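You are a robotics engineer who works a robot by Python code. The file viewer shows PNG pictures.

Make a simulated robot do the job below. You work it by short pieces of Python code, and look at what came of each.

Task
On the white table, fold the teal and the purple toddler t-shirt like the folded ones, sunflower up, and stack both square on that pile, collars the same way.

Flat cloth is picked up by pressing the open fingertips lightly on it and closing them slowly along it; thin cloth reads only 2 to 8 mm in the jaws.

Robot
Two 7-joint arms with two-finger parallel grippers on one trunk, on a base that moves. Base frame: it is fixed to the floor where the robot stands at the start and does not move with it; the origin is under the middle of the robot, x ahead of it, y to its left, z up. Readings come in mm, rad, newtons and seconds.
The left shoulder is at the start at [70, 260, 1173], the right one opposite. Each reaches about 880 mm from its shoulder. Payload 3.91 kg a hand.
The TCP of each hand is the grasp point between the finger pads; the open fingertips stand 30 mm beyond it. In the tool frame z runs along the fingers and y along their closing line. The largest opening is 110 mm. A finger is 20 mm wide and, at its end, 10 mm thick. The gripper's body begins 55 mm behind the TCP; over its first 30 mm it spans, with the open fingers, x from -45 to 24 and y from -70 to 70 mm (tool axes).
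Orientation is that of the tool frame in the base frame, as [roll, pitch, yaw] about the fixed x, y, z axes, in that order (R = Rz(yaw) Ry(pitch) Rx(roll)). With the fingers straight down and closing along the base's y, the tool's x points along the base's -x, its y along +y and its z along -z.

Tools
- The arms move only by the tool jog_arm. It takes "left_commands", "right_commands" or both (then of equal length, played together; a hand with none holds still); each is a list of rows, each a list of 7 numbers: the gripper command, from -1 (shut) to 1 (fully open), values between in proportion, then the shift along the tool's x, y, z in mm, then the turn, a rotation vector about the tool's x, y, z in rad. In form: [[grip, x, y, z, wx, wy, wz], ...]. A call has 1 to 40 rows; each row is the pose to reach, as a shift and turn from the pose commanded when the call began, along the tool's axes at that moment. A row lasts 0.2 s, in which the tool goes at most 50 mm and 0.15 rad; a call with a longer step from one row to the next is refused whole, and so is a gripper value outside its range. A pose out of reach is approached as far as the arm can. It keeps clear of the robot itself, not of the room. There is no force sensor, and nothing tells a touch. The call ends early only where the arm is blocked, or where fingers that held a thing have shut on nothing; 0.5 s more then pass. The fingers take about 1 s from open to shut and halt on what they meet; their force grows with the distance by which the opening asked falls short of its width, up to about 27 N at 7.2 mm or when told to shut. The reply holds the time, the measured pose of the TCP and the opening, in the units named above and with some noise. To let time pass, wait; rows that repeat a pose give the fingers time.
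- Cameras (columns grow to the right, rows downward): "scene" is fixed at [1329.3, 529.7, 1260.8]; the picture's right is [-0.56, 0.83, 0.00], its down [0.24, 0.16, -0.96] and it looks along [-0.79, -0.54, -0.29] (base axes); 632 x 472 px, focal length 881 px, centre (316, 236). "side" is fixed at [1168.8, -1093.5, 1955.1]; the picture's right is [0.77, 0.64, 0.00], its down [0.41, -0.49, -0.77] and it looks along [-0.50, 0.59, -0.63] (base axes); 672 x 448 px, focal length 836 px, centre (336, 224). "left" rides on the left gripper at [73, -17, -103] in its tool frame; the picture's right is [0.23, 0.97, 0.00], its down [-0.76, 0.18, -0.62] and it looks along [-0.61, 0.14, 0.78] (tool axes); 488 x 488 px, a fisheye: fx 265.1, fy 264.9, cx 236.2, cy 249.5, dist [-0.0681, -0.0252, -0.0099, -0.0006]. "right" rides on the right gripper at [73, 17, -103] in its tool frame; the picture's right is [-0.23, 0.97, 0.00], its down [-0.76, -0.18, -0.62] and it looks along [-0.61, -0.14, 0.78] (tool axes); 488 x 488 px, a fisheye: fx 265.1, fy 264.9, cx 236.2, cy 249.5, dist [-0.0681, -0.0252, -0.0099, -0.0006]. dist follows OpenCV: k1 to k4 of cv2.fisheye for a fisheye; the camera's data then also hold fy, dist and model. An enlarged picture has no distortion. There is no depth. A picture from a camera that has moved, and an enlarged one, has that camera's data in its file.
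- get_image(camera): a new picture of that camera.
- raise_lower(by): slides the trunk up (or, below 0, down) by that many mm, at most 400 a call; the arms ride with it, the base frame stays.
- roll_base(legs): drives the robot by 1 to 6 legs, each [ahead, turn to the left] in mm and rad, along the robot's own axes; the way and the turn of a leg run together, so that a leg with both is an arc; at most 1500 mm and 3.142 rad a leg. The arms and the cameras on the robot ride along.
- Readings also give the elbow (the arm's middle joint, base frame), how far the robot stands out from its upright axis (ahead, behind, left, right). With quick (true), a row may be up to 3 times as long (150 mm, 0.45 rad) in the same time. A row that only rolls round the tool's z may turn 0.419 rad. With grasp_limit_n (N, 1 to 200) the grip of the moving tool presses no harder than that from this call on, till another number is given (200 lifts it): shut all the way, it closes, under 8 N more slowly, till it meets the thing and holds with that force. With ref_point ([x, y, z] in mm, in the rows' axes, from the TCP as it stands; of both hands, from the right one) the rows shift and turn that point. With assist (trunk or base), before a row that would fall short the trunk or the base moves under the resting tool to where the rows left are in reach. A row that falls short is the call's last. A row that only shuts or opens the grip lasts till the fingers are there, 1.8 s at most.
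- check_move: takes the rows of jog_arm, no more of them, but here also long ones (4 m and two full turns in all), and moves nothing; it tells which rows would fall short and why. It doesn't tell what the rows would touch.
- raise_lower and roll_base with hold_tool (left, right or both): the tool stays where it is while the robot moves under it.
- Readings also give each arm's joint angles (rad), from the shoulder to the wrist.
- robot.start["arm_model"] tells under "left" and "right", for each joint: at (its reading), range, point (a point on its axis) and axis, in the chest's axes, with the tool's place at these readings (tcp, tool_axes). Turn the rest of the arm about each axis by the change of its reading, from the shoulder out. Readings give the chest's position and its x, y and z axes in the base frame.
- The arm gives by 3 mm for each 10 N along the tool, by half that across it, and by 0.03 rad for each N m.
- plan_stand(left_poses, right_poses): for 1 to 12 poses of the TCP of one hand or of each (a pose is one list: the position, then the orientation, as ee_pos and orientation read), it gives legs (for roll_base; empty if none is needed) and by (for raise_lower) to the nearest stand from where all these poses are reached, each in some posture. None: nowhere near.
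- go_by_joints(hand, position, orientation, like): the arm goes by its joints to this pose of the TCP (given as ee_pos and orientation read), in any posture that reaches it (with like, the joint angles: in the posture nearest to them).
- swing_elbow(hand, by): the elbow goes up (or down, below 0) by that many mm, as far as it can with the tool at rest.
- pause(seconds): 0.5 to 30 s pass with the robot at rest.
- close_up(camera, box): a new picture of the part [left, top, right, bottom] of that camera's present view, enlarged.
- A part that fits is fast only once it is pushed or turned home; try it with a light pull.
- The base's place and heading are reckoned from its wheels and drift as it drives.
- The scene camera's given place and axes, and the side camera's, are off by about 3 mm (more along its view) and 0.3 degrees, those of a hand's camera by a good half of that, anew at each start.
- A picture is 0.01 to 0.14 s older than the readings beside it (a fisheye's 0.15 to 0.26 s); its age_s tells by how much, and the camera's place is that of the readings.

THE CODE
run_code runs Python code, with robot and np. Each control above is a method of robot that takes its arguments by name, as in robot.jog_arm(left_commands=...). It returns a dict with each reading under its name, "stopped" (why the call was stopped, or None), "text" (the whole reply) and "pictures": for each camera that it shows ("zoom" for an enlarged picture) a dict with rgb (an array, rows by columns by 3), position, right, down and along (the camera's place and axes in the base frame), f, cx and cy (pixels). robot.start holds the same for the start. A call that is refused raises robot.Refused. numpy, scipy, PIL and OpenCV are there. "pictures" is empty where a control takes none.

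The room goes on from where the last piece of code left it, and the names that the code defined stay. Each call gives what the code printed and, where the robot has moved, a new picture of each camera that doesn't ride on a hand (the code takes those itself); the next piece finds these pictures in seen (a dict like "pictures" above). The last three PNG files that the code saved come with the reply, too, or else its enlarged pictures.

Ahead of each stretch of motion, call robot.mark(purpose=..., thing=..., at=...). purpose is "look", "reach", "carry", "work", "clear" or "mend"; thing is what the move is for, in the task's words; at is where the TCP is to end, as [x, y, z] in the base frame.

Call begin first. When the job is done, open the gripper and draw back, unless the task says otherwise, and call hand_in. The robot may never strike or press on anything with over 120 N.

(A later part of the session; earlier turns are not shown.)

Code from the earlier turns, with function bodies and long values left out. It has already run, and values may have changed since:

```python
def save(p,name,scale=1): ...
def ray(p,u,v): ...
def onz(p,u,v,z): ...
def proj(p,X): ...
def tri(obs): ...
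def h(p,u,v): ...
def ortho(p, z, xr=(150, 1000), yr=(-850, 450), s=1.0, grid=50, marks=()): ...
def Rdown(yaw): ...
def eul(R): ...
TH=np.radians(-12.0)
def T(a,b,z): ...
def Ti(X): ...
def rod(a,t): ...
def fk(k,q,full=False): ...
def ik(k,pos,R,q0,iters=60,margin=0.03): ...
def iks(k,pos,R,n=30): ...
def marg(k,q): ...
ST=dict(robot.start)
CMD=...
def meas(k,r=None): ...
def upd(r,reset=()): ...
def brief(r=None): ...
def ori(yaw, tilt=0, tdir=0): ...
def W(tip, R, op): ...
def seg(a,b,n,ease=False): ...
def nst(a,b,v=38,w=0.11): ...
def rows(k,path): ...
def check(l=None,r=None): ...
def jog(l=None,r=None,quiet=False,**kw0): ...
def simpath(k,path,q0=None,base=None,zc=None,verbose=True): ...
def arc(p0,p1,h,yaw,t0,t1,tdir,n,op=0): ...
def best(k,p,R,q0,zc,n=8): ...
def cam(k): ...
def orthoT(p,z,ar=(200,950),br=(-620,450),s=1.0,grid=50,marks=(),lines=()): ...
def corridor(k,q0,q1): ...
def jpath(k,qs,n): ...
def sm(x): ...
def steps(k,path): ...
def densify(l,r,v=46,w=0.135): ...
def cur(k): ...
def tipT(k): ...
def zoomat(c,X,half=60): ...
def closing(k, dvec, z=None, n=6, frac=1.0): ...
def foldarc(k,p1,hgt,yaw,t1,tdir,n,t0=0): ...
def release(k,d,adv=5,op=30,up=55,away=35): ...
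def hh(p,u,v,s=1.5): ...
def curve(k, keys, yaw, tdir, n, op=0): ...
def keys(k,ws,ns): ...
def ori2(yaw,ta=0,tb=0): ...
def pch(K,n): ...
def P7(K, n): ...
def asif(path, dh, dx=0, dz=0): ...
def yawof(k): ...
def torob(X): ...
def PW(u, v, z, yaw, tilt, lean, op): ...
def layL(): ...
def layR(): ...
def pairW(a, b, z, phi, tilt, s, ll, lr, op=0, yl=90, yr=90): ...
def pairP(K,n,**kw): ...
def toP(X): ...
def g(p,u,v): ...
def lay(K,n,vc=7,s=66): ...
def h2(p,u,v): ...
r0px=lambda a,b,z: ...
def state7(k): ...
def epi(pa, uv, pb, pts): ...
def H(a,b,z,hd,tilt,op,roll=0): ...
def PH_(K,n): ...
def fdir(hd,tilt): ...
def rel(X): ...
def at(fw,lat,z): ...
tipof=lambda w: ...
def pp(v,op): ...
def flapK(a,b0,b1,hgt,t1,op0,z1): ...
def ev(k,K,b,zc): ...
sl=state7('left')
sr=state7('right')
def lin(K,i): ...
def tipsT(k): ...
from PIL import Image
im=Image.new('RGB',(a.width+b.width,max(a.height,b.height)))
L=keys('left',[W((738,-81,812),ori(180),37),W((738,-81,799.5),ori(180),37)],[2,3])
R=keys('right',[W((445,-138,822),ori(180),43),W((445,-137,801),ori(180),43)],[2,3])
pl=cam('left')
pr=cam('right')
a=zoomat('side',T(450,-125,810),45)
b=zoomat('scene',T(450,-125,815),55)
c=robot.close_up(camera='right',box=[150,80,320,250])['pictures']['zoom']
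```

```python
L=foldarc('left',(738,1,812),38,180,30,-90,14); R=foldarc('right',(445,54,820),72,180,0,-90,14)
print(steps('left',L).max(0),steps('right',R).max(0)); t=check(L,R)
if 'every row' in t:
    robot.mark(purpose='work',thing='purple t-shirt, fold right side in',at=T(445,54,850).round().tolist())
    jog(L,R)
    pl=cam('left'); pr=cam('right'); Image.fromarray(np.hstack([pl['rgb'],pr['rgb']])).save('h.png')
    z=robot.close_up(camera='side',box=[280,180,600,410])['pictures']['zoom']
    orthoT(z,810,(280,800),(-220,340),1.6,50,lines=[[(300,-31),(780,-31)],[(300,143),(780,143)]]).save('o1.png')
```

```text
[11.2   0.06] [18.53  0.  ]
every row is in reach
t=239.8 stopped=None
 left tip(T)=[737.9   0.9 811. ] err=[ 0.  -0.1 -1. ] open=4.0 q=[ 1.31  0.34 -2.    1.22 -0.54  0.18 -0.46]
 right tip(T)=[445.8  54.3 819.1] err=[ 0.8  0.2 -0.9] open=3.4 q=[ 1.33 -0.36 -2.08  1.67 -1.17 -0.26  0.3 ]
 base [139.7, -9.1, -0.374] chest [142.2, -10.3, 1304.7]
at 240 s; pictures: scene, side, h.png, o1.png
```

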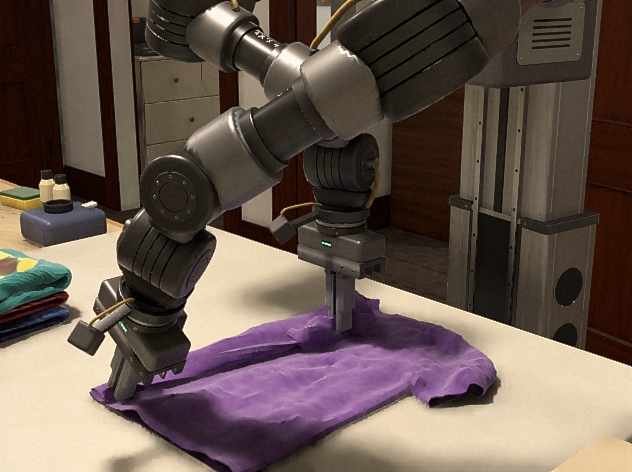

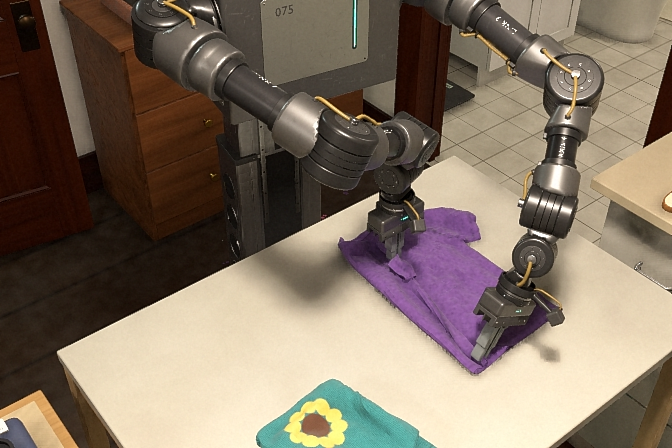

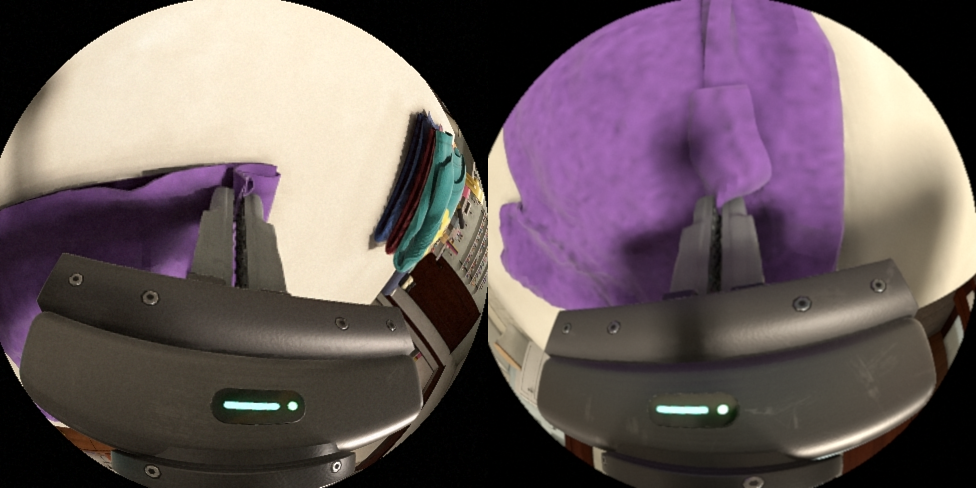

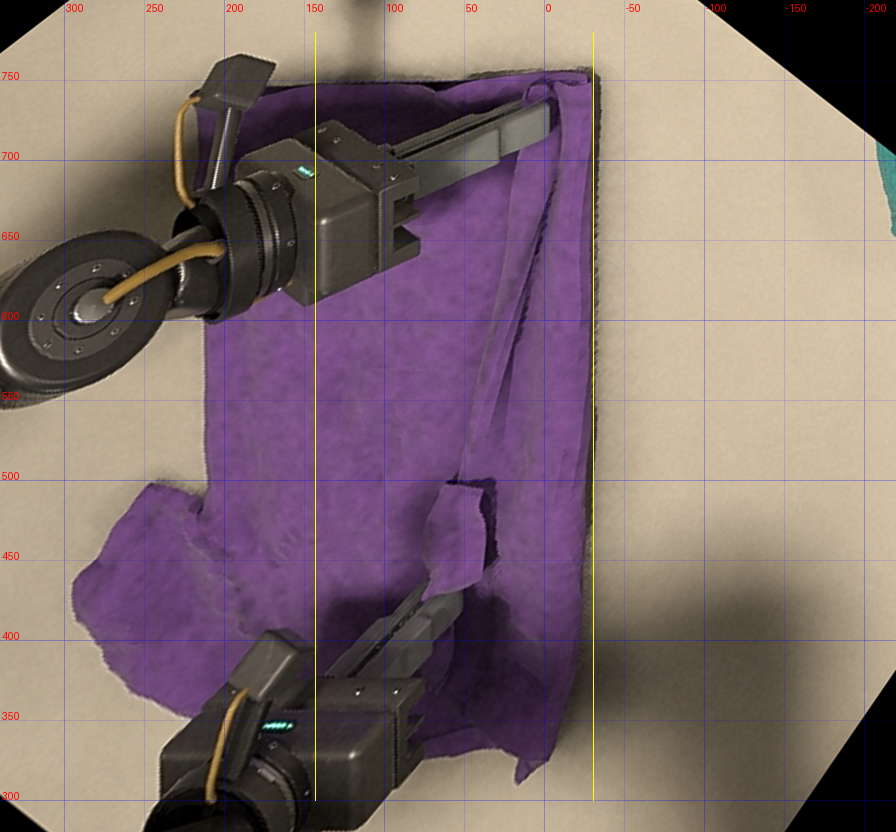

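```python
a=zoomat('side',T(420,40,810),55); save(a,'a.png')
b=zoomat('scene',T(445,40,815),70); save(b,'b.png')
c=zoomat('scene',T(720,10,812),55); save(c,'c.png')
```

```text
at 240 s; pictures: a.png, b.png, c.png
```

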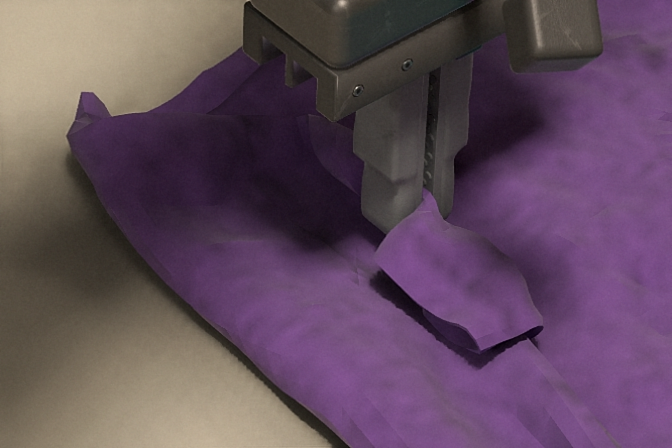

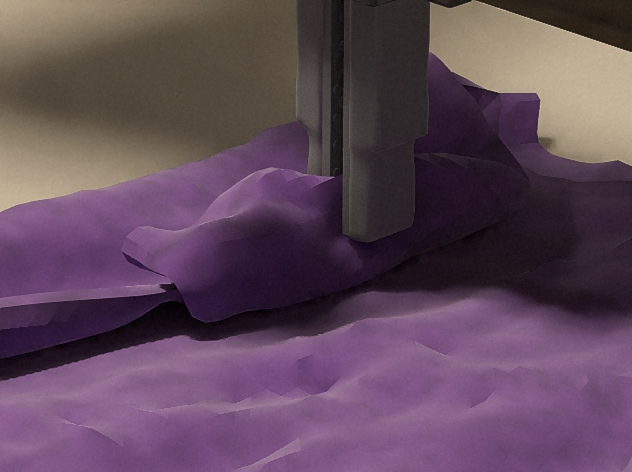

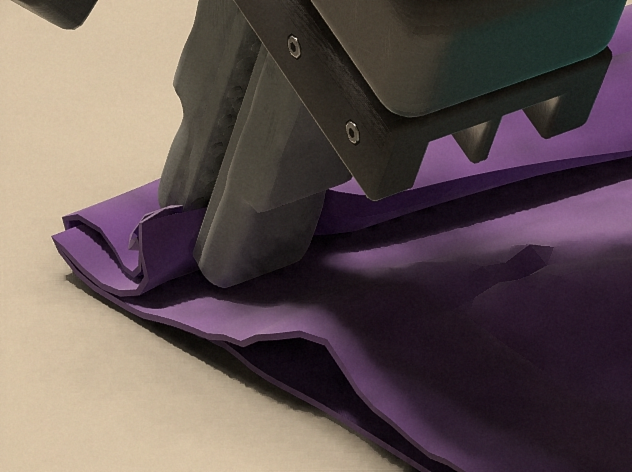

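```python
sl=state7('left'); sr=state7('right'); print(np.round(sl,1),np.round(sr,1))
L=P7([sl,(739,13,811,180,0,-22,24),(741,38,810,180,0,-8,24),(741,62,810,180,0,0,24),(735,74,835,180,0,0,24)],10)
for bb,tb in ((105,0),(105,10),(105,20),(95,10)):
    R=P7([sr,(448,65,814,180,0,tb*.3,24),(455,(65+bb)/2,812,180,0,tb*.7,24),(460,bb,812,180,0,tb,24),(460,bb,845,180,0,tb,24)],10)
    print(bb,tb); t=check(L,R)
```

```text
[ 738.    1.  812. -180.   -0.  -30.    0.] [ 445.   54.  820. -180.    0.    0.    0.]
105 0
right hand would fall short: row 6, 7, 8, 9, 10 (row 6: the arm would meet the robot's body; short by 5.0 mm and 0.0 rad; the last pose is in reach with the trunk moved by -250.0 mm; with assist the robot looks for a place from which the rows are in reach)
105 10
every row is in reach
105 20
every row is in reach
95 10
every row is in reach
at 240 s; pictures: scene, side
```

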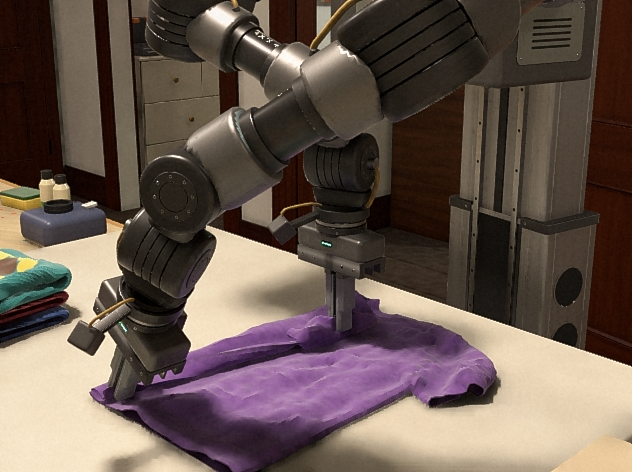

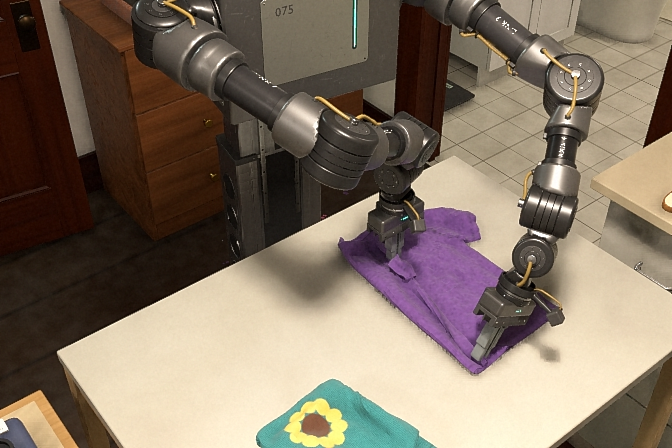

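```python
L=P7([sl,(739,12,816,180,0,-18,22),(741,34,811,180,0,-5,22),(741,56,810,180,0,0,22),(738,72,850,180,0,0,26)],12)
R=P7([sr,(448,65,816,180,0,3,24),(456,85,814,180,0,8,24),(462,104,814,180,0,12,24),(466,104,856,180,0,12,26)],12)
t=check(L,R)
if 'every row' in t:
    robot.mark(purpose='clear',thing='purple t-shirt, right flap',at=T(466,104,886).round().tolist())
    jog(L,R)
    pl=cam('left'); pr=cam('right'); Image.fromarray(np.hstack([pl['rgb'],pr['rgb']])).save('h.png')
    z=robot.close_up(camera='side',box=[280,180,600,410])['pictures']['zoom']
    orthoT(z,810,(280,800),(-220,340),1.6,50,lines=[[(300,-31),(780,-31)],[(300,143),(780,143)]]).save('o1.png')
    save(robot.close_up(camera='scene',box=[60,250,460,472])['pictures']['zoom'],'z.png',2)
```

```text
every row is in reach
Traceback (most recent call last):
  File "code112", line 6, in <module>
    jog(L,R)
    ~~~^^^^^
  File "code10", line 51, in jog
    res=robot.jog_arm(**kw); upd(res)
Refused: row 1 steps farther than a row can; nothing moved
at 240 s; pictures: scene, side
```

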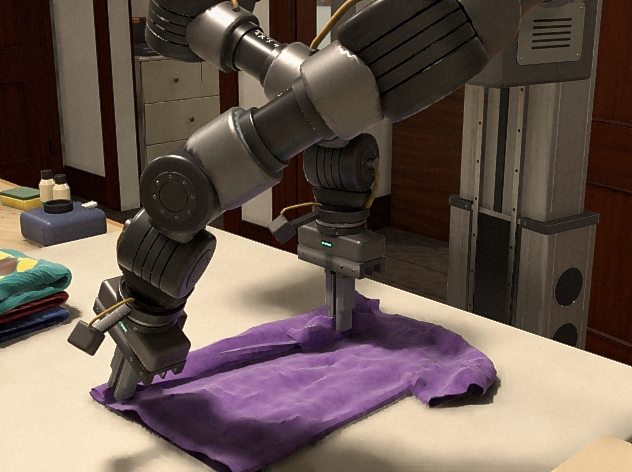

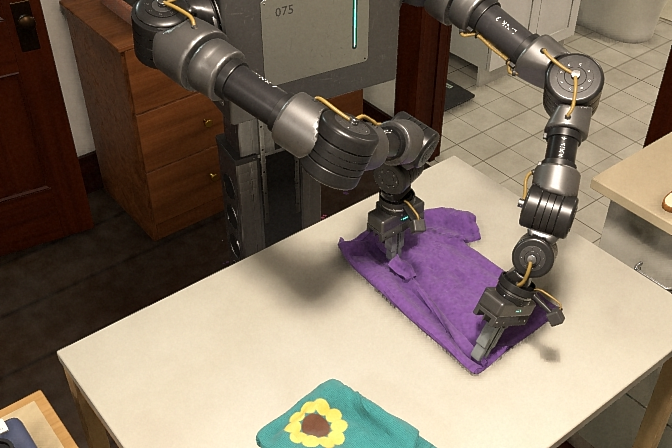

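```python
def s7(k,yaw):
    s=state7(k); s[3]=s[3]+360*round((yaw-s[3])/360); return s
sl=s7('left',180); sr=s7('right',180)
sl[6]=12; sr[6]=12
L=[W(sl[:3],ori2(*sl[3:6]),12)]+P7([sl,(739,12,816,180,0,-18,22),(741,34,811,180,0,-5,22),(741,56,810,180,0,0,22),(738,72,850,180,0,0,26)],12)
R=[W(sr[:3],ori2(*sr[3:6]),12)]+P7([sr,(448,65,816,180,0,3,24),(456,85,814,180,0,8,24),(462,104,814,180,0,12,24),(466,104,856,180,0,12,26)],12)
print(steps('left',L).max(0),steps('right',R).max(0))
t=check(L,R)
def look(z0=810,lines=None):
    global pl,pr,z
    pl=cam('left'); pr=cam('right'); Image.fromarray(np.hstack([pl['rgb'],pr['rgb']])).save('h.png')
    z=robot.close_up(camera='side',box=[280,180,600,410])['pictures']['zoom']
    orthoT(z,z0,(280,800),(-220,340),1.6,50,lines=lines or [[(300,-31),(780,-31)],[(300,143),(780,143)]]).save('o1.png')
    save(robot.close_up(camera='scene',box=[60,240,520,472])['pictures']['zoom'],'z.png',2)
if 'every row' in t:
    robot.mark(purpose='clear',thing='purple t-shirt, right flap',at=T(466,104,886).round().tolist())
    jog(L,R); look()
```

```text
[19.95  0.08] [20.25  0.03]
every row is in reach
t=243.3 stopped=None
 left tip(T)=[738.3  72.2 849.5] err=[ 0.4  0.1 -0.5] open=25.9 q=[ 1.51  0.18 -2.14  1.24 -1.    0.12 -0.29]
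 right tip(T)=[467.  104.2 855. ] err=[ 1.1 -0.  -1. ] open=25.5 q=[ 1.3  -0.26 -1.89  1.68 -1.13 -0.32  0.15]
 base [139.7, -9.1, -0.374] chest [142.1, -10.3, 1305.5]
at 243 s; pictures: scene, side, h.png, o1.png, z.png
```

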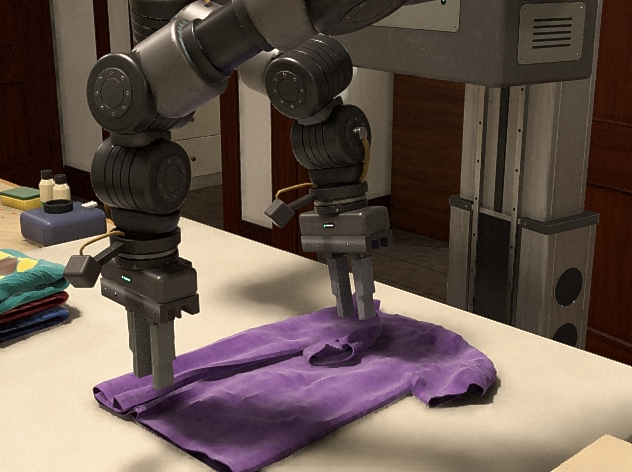

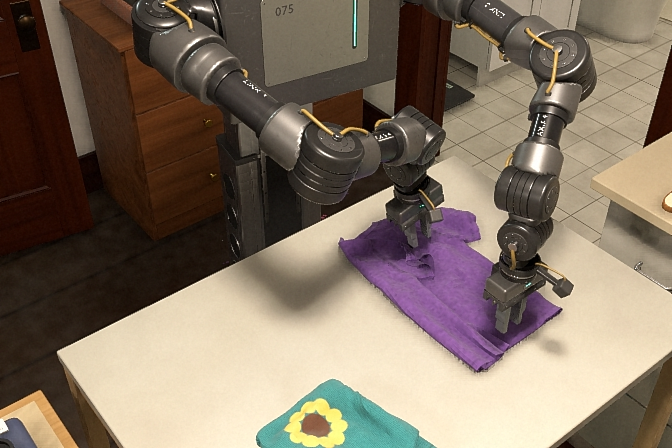

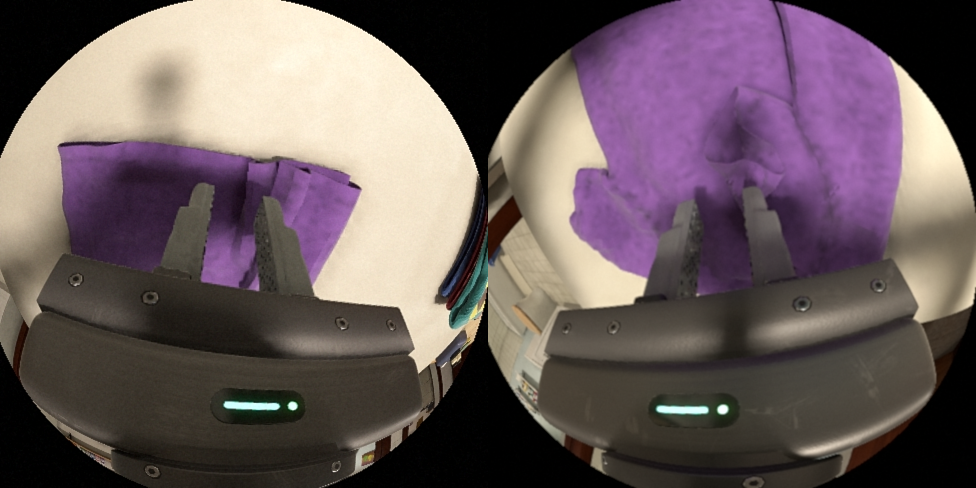

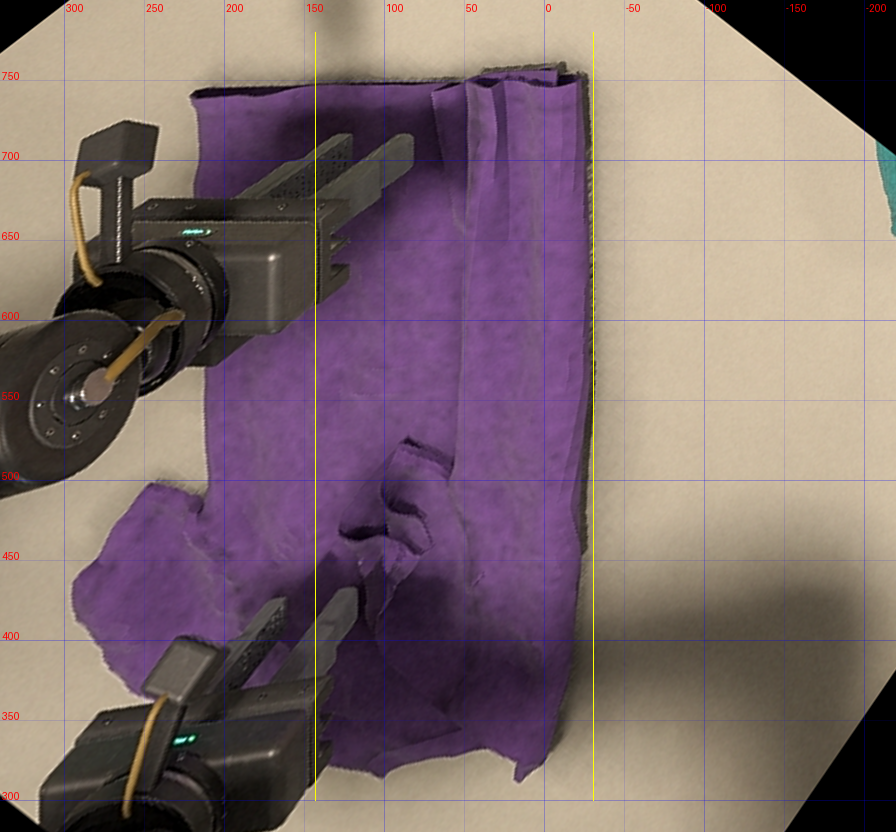

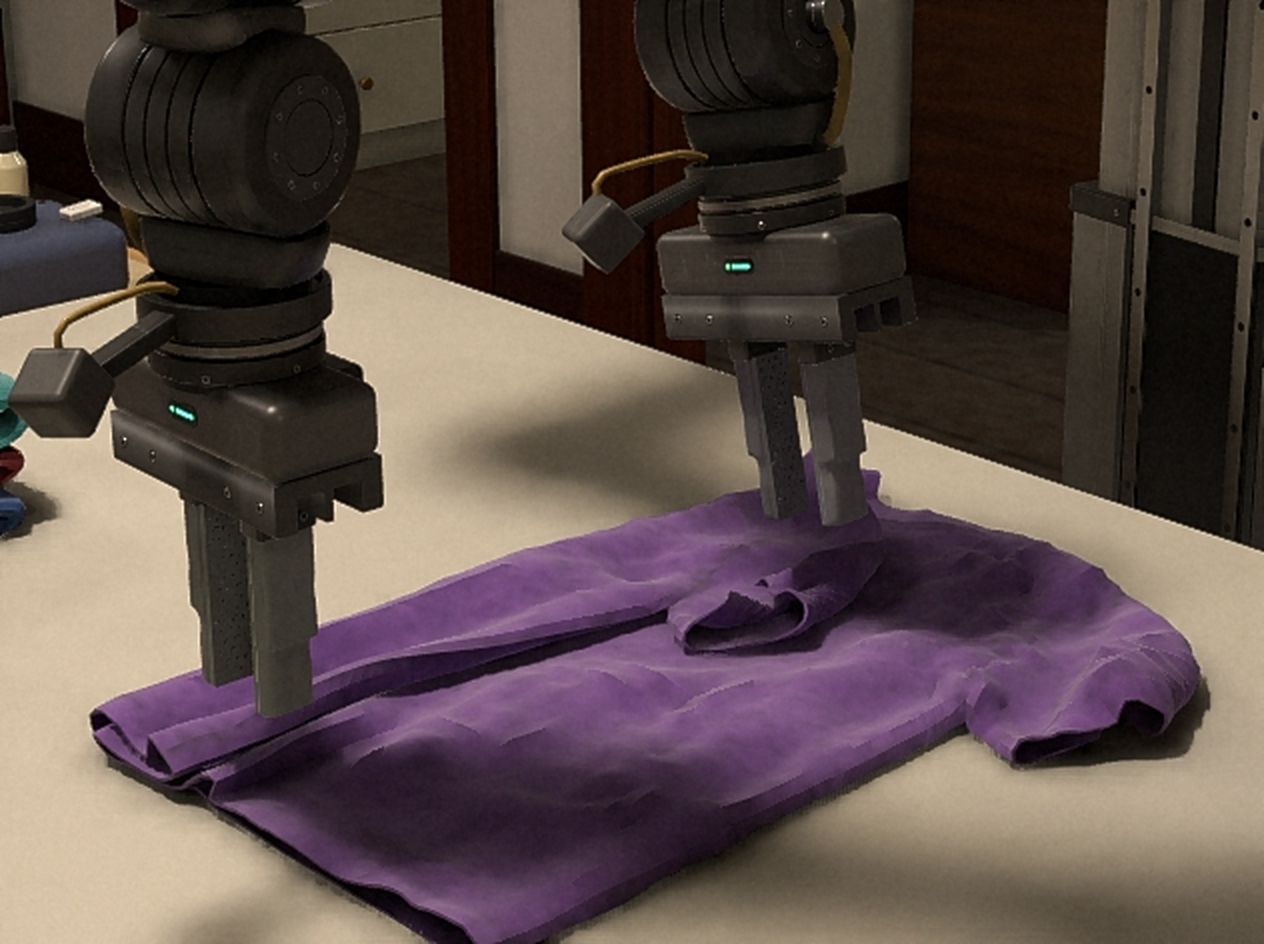

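```python
a=zoomat('side',T(450,80,815),50); save(a,'a.png')
b=zoomat('scene',T(460,80,815),55); save(b,'b.png')
c=zoomat('scene',T(740,30,812),55); save(c,'c.png')
```

```text
at 243 s; pictures: a.png, b.png, c.png
```

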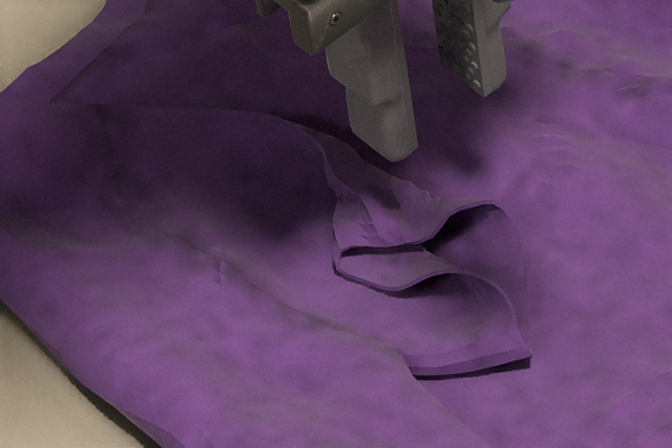

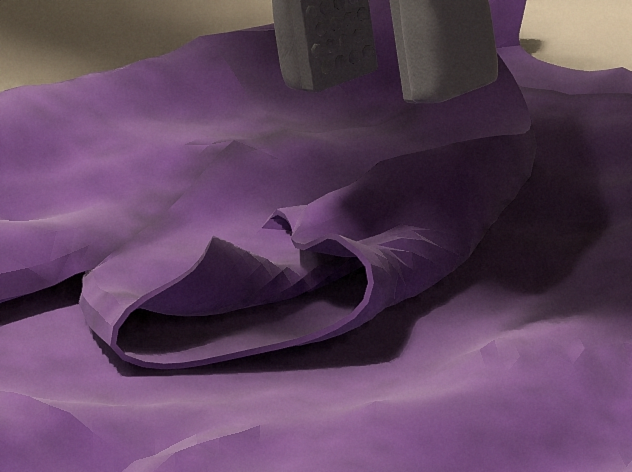

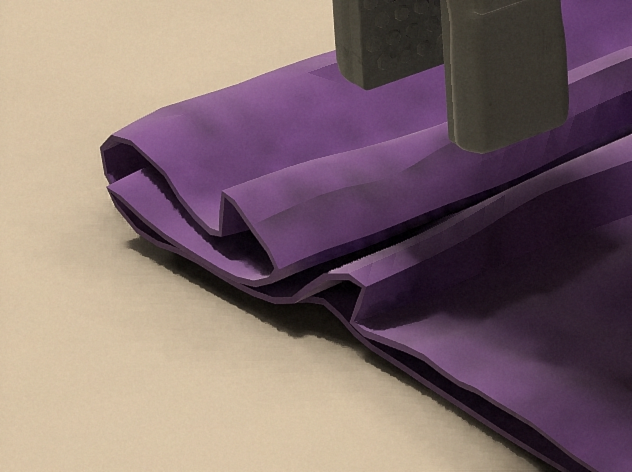

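```python
for n,(u1,v1),(u2,v2) in (('tip',(338,262),(266,224)),('curl',(497,206),(368,262)),('peak',(455,272),(214,238)),('corner',(530,357),(118,350))):
    X=tri([(a,u1,v1),(b,u2,v2)]); print(n,X if not isinstance(X,tuple) else (Ti(X[0]).round(1),X[1:]))
orthoT(pr,818,(340,560),(-50,180),3,25).save('o.png')
```

```text
tip (array([463. ,  67.6, 815.8]), ([0.6, 0.6],))
curl (array([481. , 115. , 826.5]), ([0.5, 0.5],))
peak (array([495.8,  84.1, 826.9]), ([0.2, 0.2],))
corner (array([526.6,  87.4, 812.2]), ([0.3, 0.3],))
at 243 s; pictures: o.png
```

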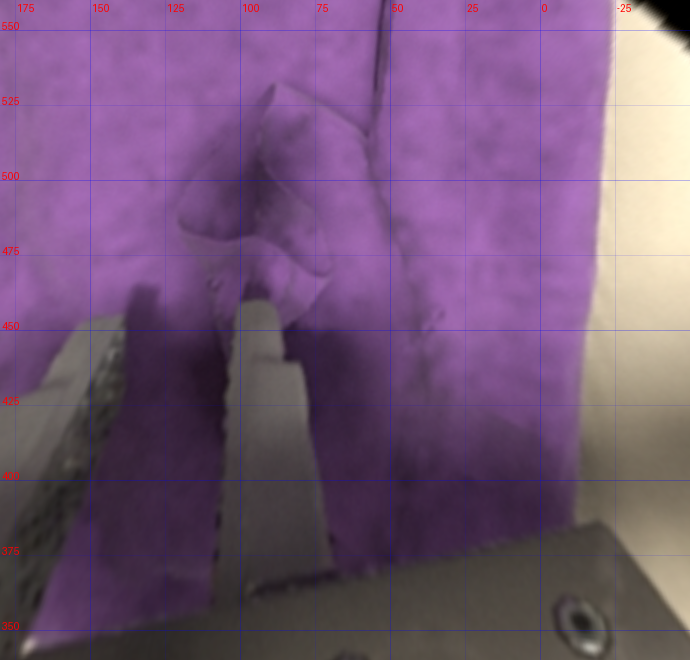

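```python
KR=flapK(736,183,113,38,30,37,812); KL=flapK(438,252,44,85,0,43,826)
for hd in (12,15,18,21):
    b=list(T(138.5,20,0)[:2])+[TH+np.radians(hd)]
    for zc in (1305,):
        print(hd,zc,ev('left',KL,b,zc),ev('right',KR,b,zc))
orthoT(pl,806,(600,800),(-60,260),3,25).save('o.png')
orthoT(pr,812,(340,560),(100,330),3,25).save('o2.png')
```

```text
12 1305 [0.4, 0.4, 0.28, 0.25, 0.25, 0.15, 0.06] [27, 18, 0.07, 0.36, 0.47, 0.49, 0.32]
15 1305 [0.4, 0.4, 0.28, 0.25, 0.21, 0.11, 0.03] [15, 7, 0.19, 0.47, 0.6, 0.61, 0.43]
18 1305 [0.41, 0.4, 0.28, 0.25, 0.18, 0.07, 0.03] [5, 0.08, 0.31, 0.57, 0.67, 0.68, 0.4]
21 1305 [0.41, 0.4, 0.29, 0.25, 0.14, 0.04, 5] [0.11, 0.21, 0.41, 0.59, 0.67, 0.68, 0.4]
at 243 s; pictures: o.png, o2.png
```

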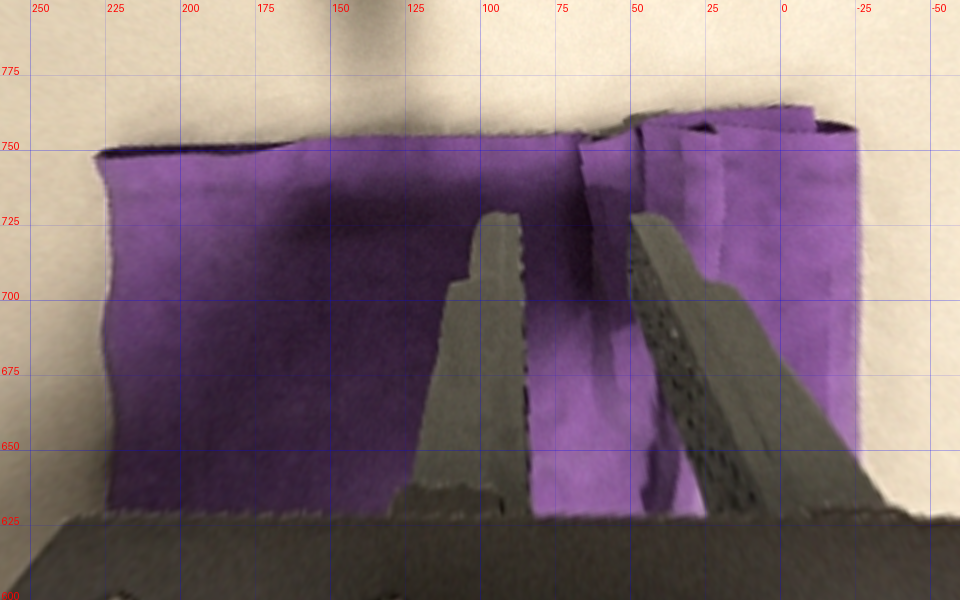

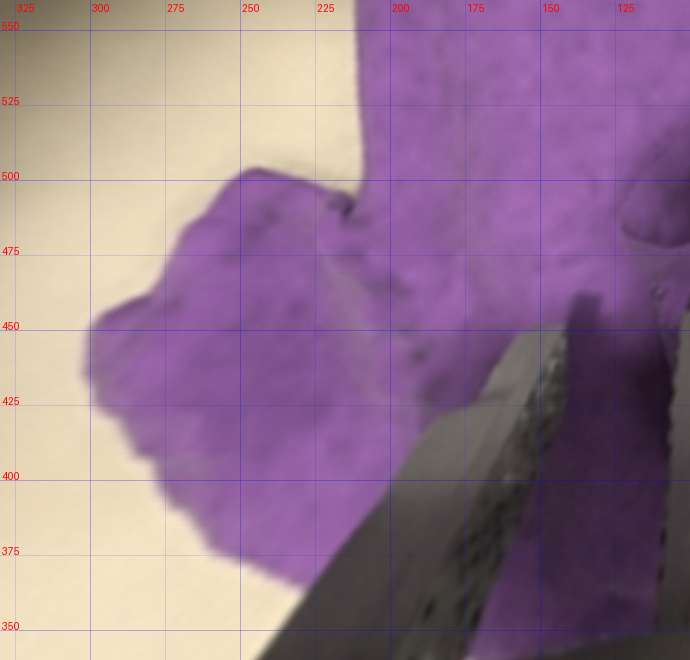

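```python
KR=flapK(730,186,120,38,30,37,812); KL=flapK(436,256,62,85,0,43,830)
for a0 in (138.5,150,160):
  for hd in (16,18,20,22):
    b=list(T(a0,21,0)[:2])+[TH+np.radians(hd)]
    print(a0,hd,ev('left',KL,b,1305),ev('right',KR,b,1305))
```

```text
138.5 16 [0.4, 0.4, 0.28, 0.25, 0.24, 0.14, 0.04] [10, 2, 0.23, 0.5, 0.62, 0.63, 0.43]
138.5 18 [0.41, 0.4, 0.29, 0.25, 0.21, 0.11, 0.03] [3, 0.09, 0.31, 0.56, 0.65, 0.66, 0.41]
138.5 20 [0.41, 0.4, 0.29, 0.25, 0.18, 0.09, 0.03] [0.08, 0.18, 0.37, 0.6, 0.65, 0.66, 0.41]
138.5 22 [0.41, 0.4, 0.29, 0.25, 0.16, 0.06, 0.03] [0.17, 0.26, 0.42, 0.56, 0.72, 0.73, 0.37]
150 16 [0.4, 0.39, 0.28, 0.25, 0.22, 0.13, 0.04] [6, 0.05, 0.25, 0.47, 0.52, 0.54, 0.42]
150 18 [0.4, 0.39, 0.28, 0.25, 0.2, 0.1, 0.03] [0.04, 0.13, 0.32, 0.57, 0.62, 0.63, 0.43]
150 20 [0.4, 0.4, 0.28, 0.25, 0.18, 0.08, 0.03] [0.11, 0.21, 0.4, 0.56, 0.71, 0.72, 0.37]
150 22 [0.41, 0.4, 0.28, 0.25, 0.15, 0.06, 0.03] [0.21, 0.29, 0.42, 0.56, 0.72, 0.72, 0.37]
160 16 [0.39, 0.39, 0.27, 0.24, 0.21, 0.12, 0.03] [4, 0.08, 0.26, 0.44, 0.48, 0.5, 0.39]
160 18 [0.39, 0.39, 0.27, 0.24, 0.19, 0.1, 0.03] [0.06, 0.16, 0.35, 0.57, 0.69, 0.7, 0.38]
160 20 [0.4, 0.39, 0.27, 0.24, 0.17, 0.07, 0.03] [0.15, 0.24, 0.41, 0.55, 0.72, 0.72, 0.36]
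160 22 [0.4, 0.39, 0.28, 0.24, 0.15, 0.05, 0.03] [0.23, 0.31, 0.42, 0.56, 0.71, 0.71, 0.37]
at 243 s; pictures: none, as the robot has not moved
```

```python
robot.mark(purpose='reach',thing='purple t-shirt, left side',at=T(629,368,880).round().tolist())
dh=TH+np.radians(21)-ST['robot x, y, heading'][2]; print(dh)
r=robot.roll_base(legs=[[0,round(float(dh),3)]],hold_tool='right'); print(r['text'][:300]); upd(r,('left','right')); brief()
print(Ti(np.array(ST['robot x, y, heading'][:2]+[0])), np.degrees(ST['robot x, y, heading'][2]-TH), np.round(state7('left'),1),np.round(state7('right'),1))
pl=cam('left'); pr=cam('right')
orthoT(pr,818,(340,560),(-50,330),2.5,25).save('o.png')
orthoT(pl,806,(450,800),(100,330),2.5,25).save('o2.png')
```

```text
0.5310796326794897
t: 248.8
left_ee_pos: [693.1, 225.8, 878.9]
left_orientation: [-3.142, 0.002, 0.316]
left_opening: 25.9
left_joint angles: [1.51, 0.18, -2.128, 1.243, -1.011, 0.119, -0.295]
left_elbow: [536.0, 356.0, 1265.0]
right_ee_pos: [477.3, -2.6, 884.5]
right_orientation: [-2.929, 0.003, -0.215]
right_opening
t=248.8 stopped=None
 left tip(T)=[631.  364.9 848.9] err=[0. 0. 0.] open=25.9 q=[ 1.51  0.18 -2.13  1.24 -1.01  0.12 -0.3 ]
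 right tip(T)=[467.4 103.  855.2] err=[0. 0. 0.] open=25.5 q=[ 1.31  0.17 -1.93  2.13 -1.18 -0.57  0.67]
 base [144.6, -9.5, 0.152] chest [142.6, -10.6, 1304.2]
[143.42  20.77   0.  ] 20.70895848598851 [ 631.   364.9  848.9 -149.9   -0.1   -0.1   26. ] [467.4 103.  855.2 179.7  -0.1  12.2  26. ]
at 249 s; pictures: scene, side, o.png, o2.png
```

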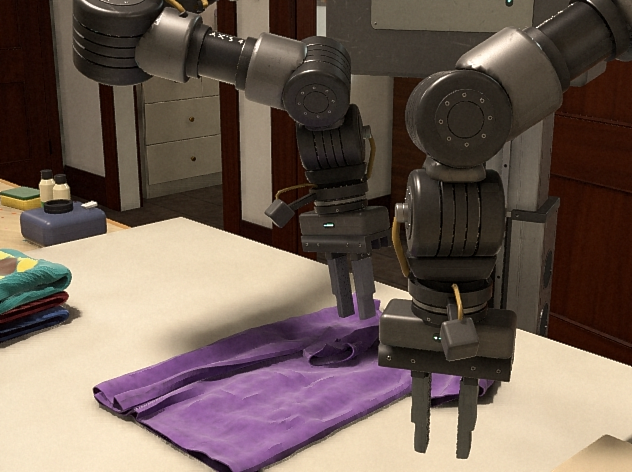

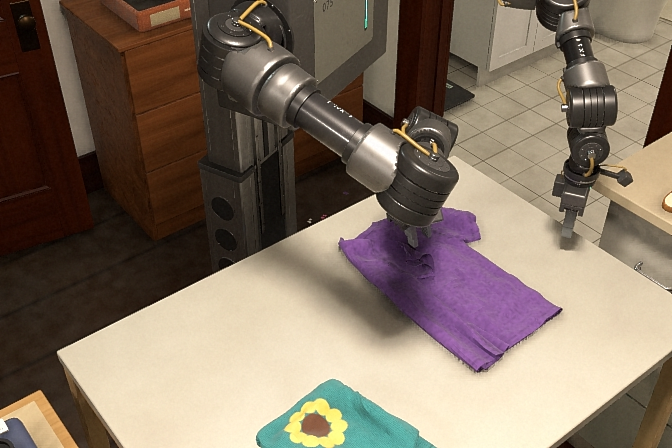

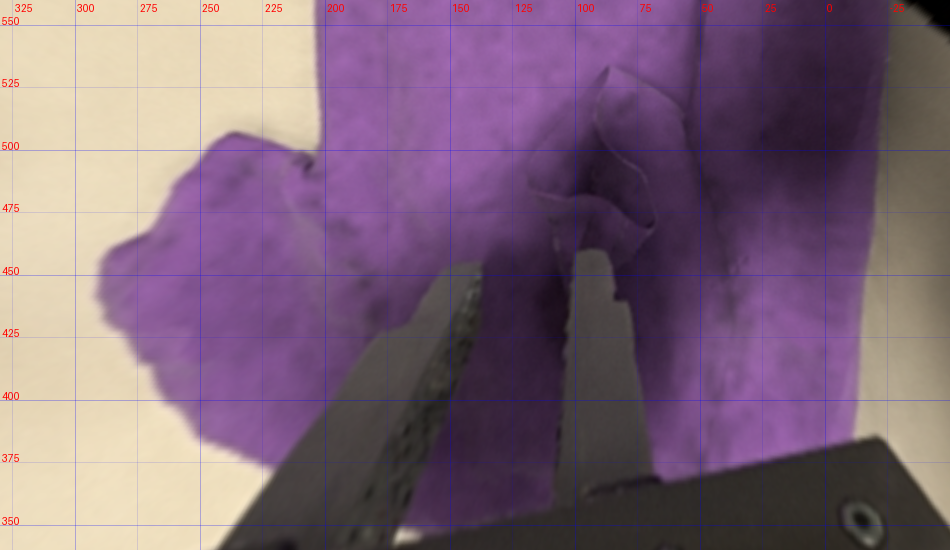

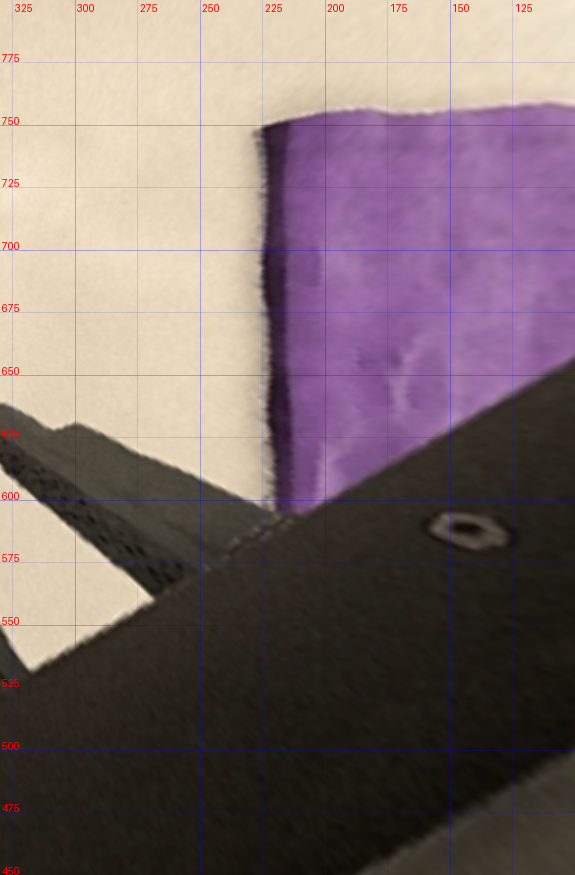

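```python
sl=s7('left',180); sr=s7('right',180)
R1=P7([sr,(482,99,838,180,0,3,12),(485,98,816,180,0,0,12),(485,98,807,180,0,0,12)],7)
R2=P7([(485,98,807,180,0,0,12),(495,100,842,180,0,0,16),(600,145,858,180,0,0,30),(712,192,846,180,0,0,37),(730,198,826,180,0,0,37)],12)
L=P7([sl,(570,335,858,198,0,0,34),(505,305,862,188,0,0,40),(455,278,858,181,0,0,43),(443,273,845,180,0,0,43)],19)
R=R1+R2
print(steps('left',L).max(0),steps('right',R).max(0)); t=check(L,R)
if 'every row' in t:
    robot.mark(purpose='work',thing='purple t-shirt, pat the cuff flat',at=T(485,98,837).round().tolist())
    jog(L[:7],R1)
    robot.mark(purpose='reach',thing='purple t-shirt, left hem corner and sleeve',at=T(730,198,856).round().tolist())
    jog(L[7:],R2)
    pl=cam('left'); pr=cam('right')
    a=orthoT(pr,806,(650,800),(120,280),3,25,marks=tipsT('right')); b=orthoT(pl,814,(350,540),(170,340),3,25,marks=tipsT('left'))
    im=Image.new('RGB',(a.width+b.width,max(a.height,b.height))); im.paste(a,(0,0)); im.paste(b,(a.width,0)); im.save('o.png')
    save(zoomat('scene',T(460,80,815),55),'b.png')
```

```text
[15.69  0.05] [47.57  0.08]
every row is in reach
t=250.7 stopped=None
 left tip(T)=[538.5 320.6 860.9] err=[0.  0.2 0.3] open=35.9 q=[ 1.55  0.27 -2.12  1.73 -1.02 -0.1  -0.27]
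 right tip(T)=[484.8  98.3 807.4] err=[-0.3  0.4  0.4] open=12.4 q=[ 1.29  0.05 -2.02  1.87 -1.21 -0.4   0.6 ]
 base [144.6, -9.5, 0.152] chest [142.4, -10.5, 1304.5]
t=253.6 stopped=None
 left tip(T)=[442.9 273.5 845. ] err=[-0.1  0.5  0. ] open=41.9 q=[ 1.5   0.22 -2.17  2.05 -1.04 -0.34 -0.17]
 right tip(T)=[729.8 197.9 826.3] err=[-0.3 -0.1  0.3] open=36.1 q=[ 1.38 -0.2  -2.16  0.64 -1.07  0.31 -0.24]
 base [144.6, -9.5, 0.152] chest [142.7, -10.4, 1303.8]
at 254 s; pictures: scene, side, o.png, b.png
```

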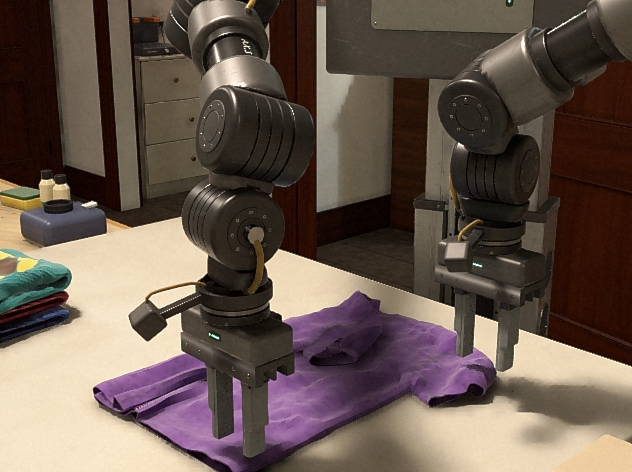

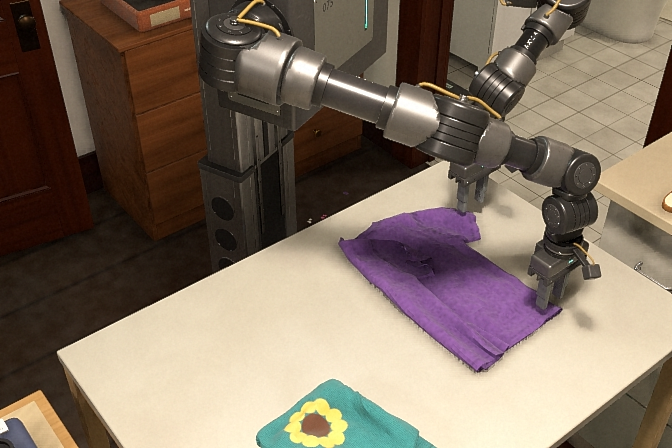

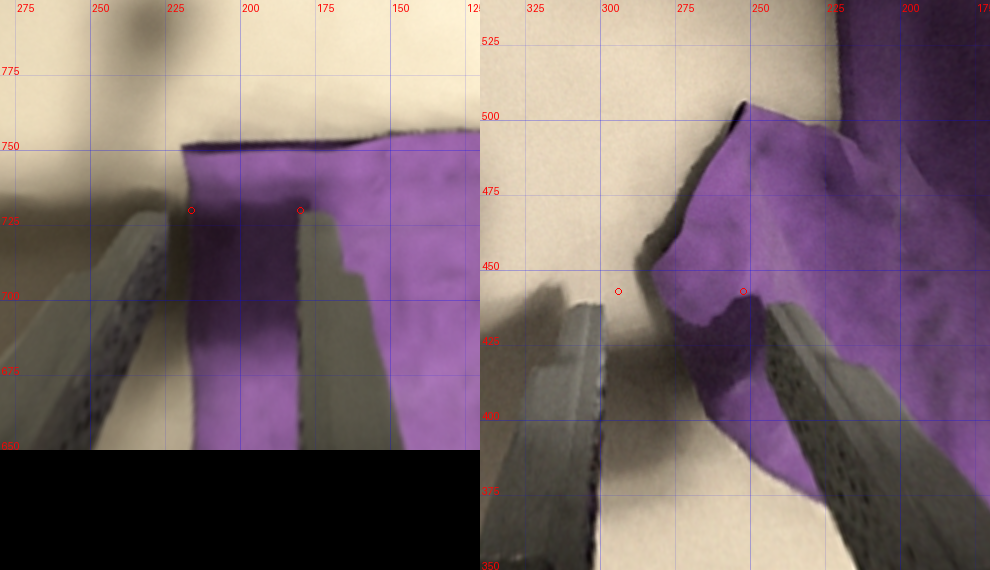

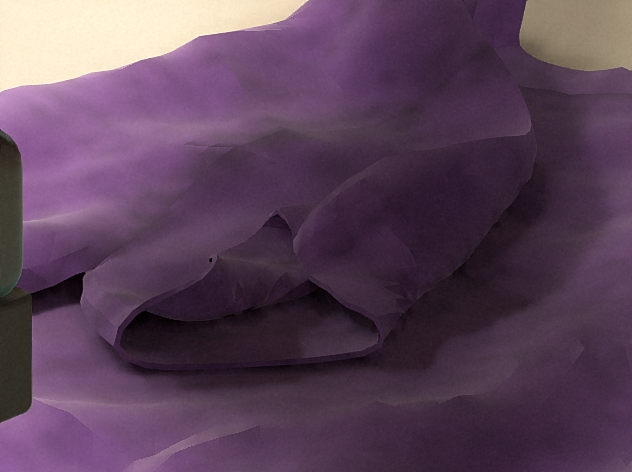

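```python
R=keys('right',[W((729,197,812),ori(180),37),W((729,197,799.5),ori(180),37)],[2,3])
L=keys('left',[W((440,267,824),ori(180),42),W((440,266,801),ori(180),42)],[2,3])
robot.mark(purpose='reach',thing='purple t-shirt, left hem corner and sleeve',at=T(729,181,830).round().tolist())
jog(L,R)
jog(closing('left',(0,-1),801.5),closing('right',(0,-1),800))
pl=cam('left'); pr=cam('right'); Image.fromarray(np.hstack([pl['rgb'],pr['rgb']])).save('h.png')
save(zoomat('scene',T(445,250,815),60),'b.png')
```

```text
t=255.0 stopped=None
 left tip(T)=[439.7 266.  803.3] err=[-0.4  0.1  2.3] open=41.5 q=[ 1.4   0.2  -2.2   1.95 -1.   -0.39 -0.24]
 right tip(T)=[728.9 197.4 802.4] err=[-0.1  0.4  2.9] open=36.1 q=[ 1.32 -0.25 -2.24  0.51 -1.03  0.37 -0.26]
 base [144.6, -9.5, 0.152] chest [141.1, -10.5, 1304.1]
t=256.7 stopped=None
 left tip(T)=[439.9 248.6 803.4] err=[0.3 1.6 1.9] open=2.9 q=[ 1.39  0.16 -2.19  1.94 -1.02 -0.39 -0.2 ]
 right tip(T)=[728.1 182.6 802.7] err=[-0.6  2.1  2.7] open=2.2 q=[ 1.34 -0.15 -2.15  0.68 -1.03  0.26 -0.24]
 base [144.6, -9.5, 0.154] chest [141.6, -10.3, 1303.8]
at 257 s; pictures: scene, side, h.png, b.png
```

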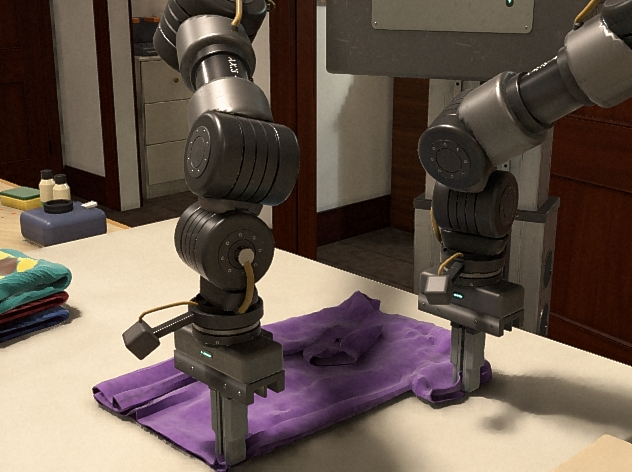

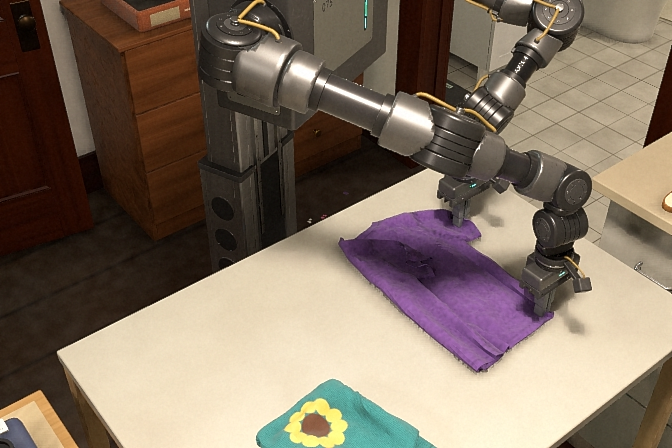

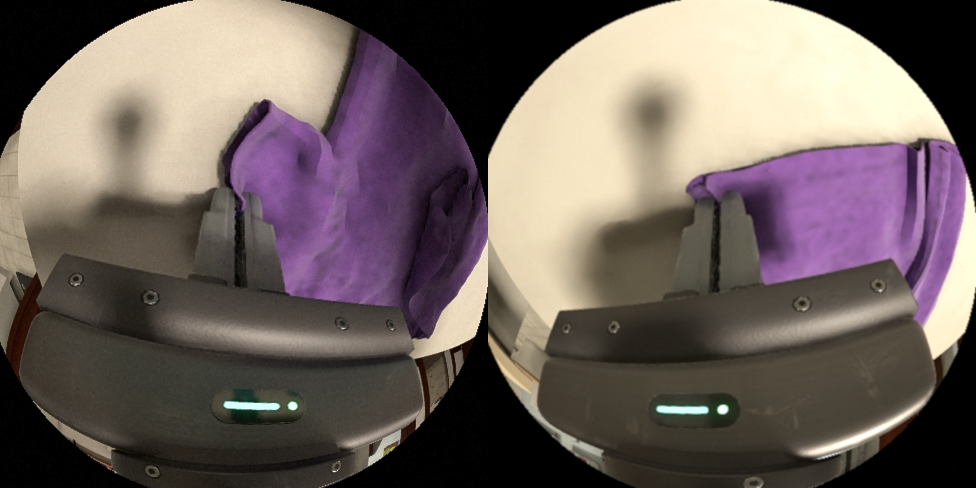

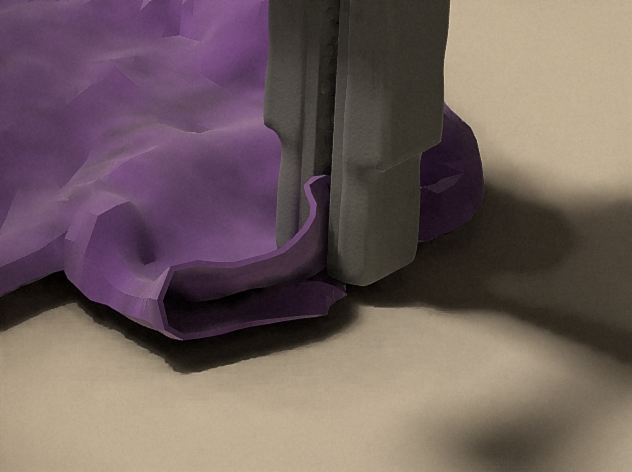

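```python
save(zoomat('scene',T(735,185,812),45),'b.png')
save(robot.close_up(camera='right',box=[170,130,290,250])['pictures']['zoom'],'c.png')
save(robot.close_up(camera='left',box=[180,90,340,250])['pictures']['zoom'],'d.png')
```

```text
at 257 s; pictures: b.png, c.png, d.png
```

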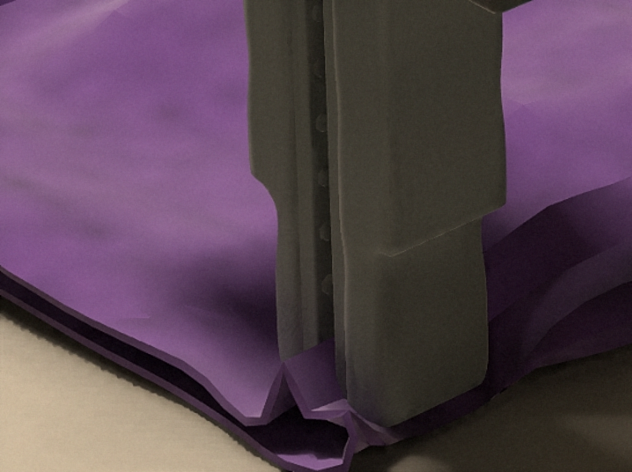

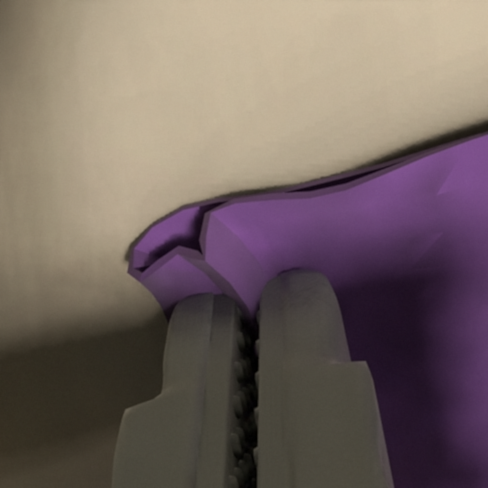

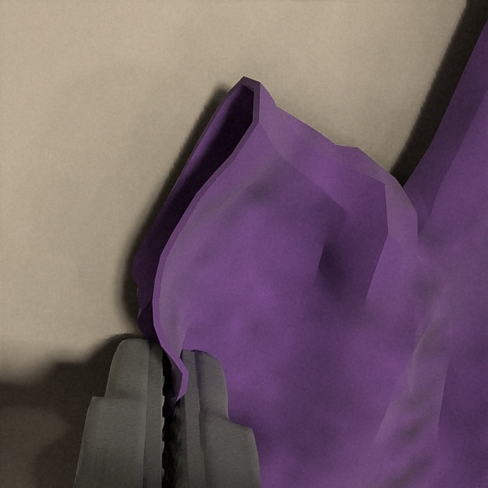

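```python
R=foldarc('right',(731,117,813),38,180,30,90,14); L=foldarc('left',(436,60,830),78,180,0,90,14)
print(steps('left',L).max(0),steps('right',R).max(0)); t=check(L,R)
if 'every row' in t:
    robot.mark(purpose='work',thing='purple t-shirt, fold left side in',at=T(436,60,860).round().tolist())
    jog(L,R)
    pl=cam('left'); pr=cam('right')
    a=orthoT(pr,810,(560,800),(-60,240),2.5,25); b=orthoT(pl,812,(320,620),(-60,240),2.5,25)
    im=Image.new('RGB',(a.width+b.width,max(a.height,b.height))); im.paste(a,(0,0)); im.paste(b,(a.width,0)); im.save('o.png')
    z=robot.close_up(camera='side',box=[280,180,600,410])['pictures']['zoom']
    orthoT(z,810,(280,800),(-220,340),1.6,50,lines=[[(300,-24),(780,-24)],[(300,148),(780,148)]]).save('o1.png')
    save(robot.close_up(camera='scene',box=[60,240,520,472])['pictures']['zoom'],'z.png',2)
```

```text
[20.57  0.  ] [11.22  0.06]
every row is in reach
t=260.2 stopped=None
 left tip(T)=[436.4  59.8 829.8] err=[ 0.5 -0.2 -0.2] open=2.9 q=[ 1.35 -0.32 -2.06  1.76 -1.19 -0.28  0.15]
 right tip(T)=[731.  116.5 813.3] err=[-0.1 -0.4  0.3] open=2.2 q=[ 1.28  0.48 -1.94  1.39 -0.54  0.   -0.34]
 base [144.6, -9.5, 0.152] chest [142.5, -10.6, 1303.7]
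at 260 s; pictures: scene, side, o.png, o1.png, z.png
```

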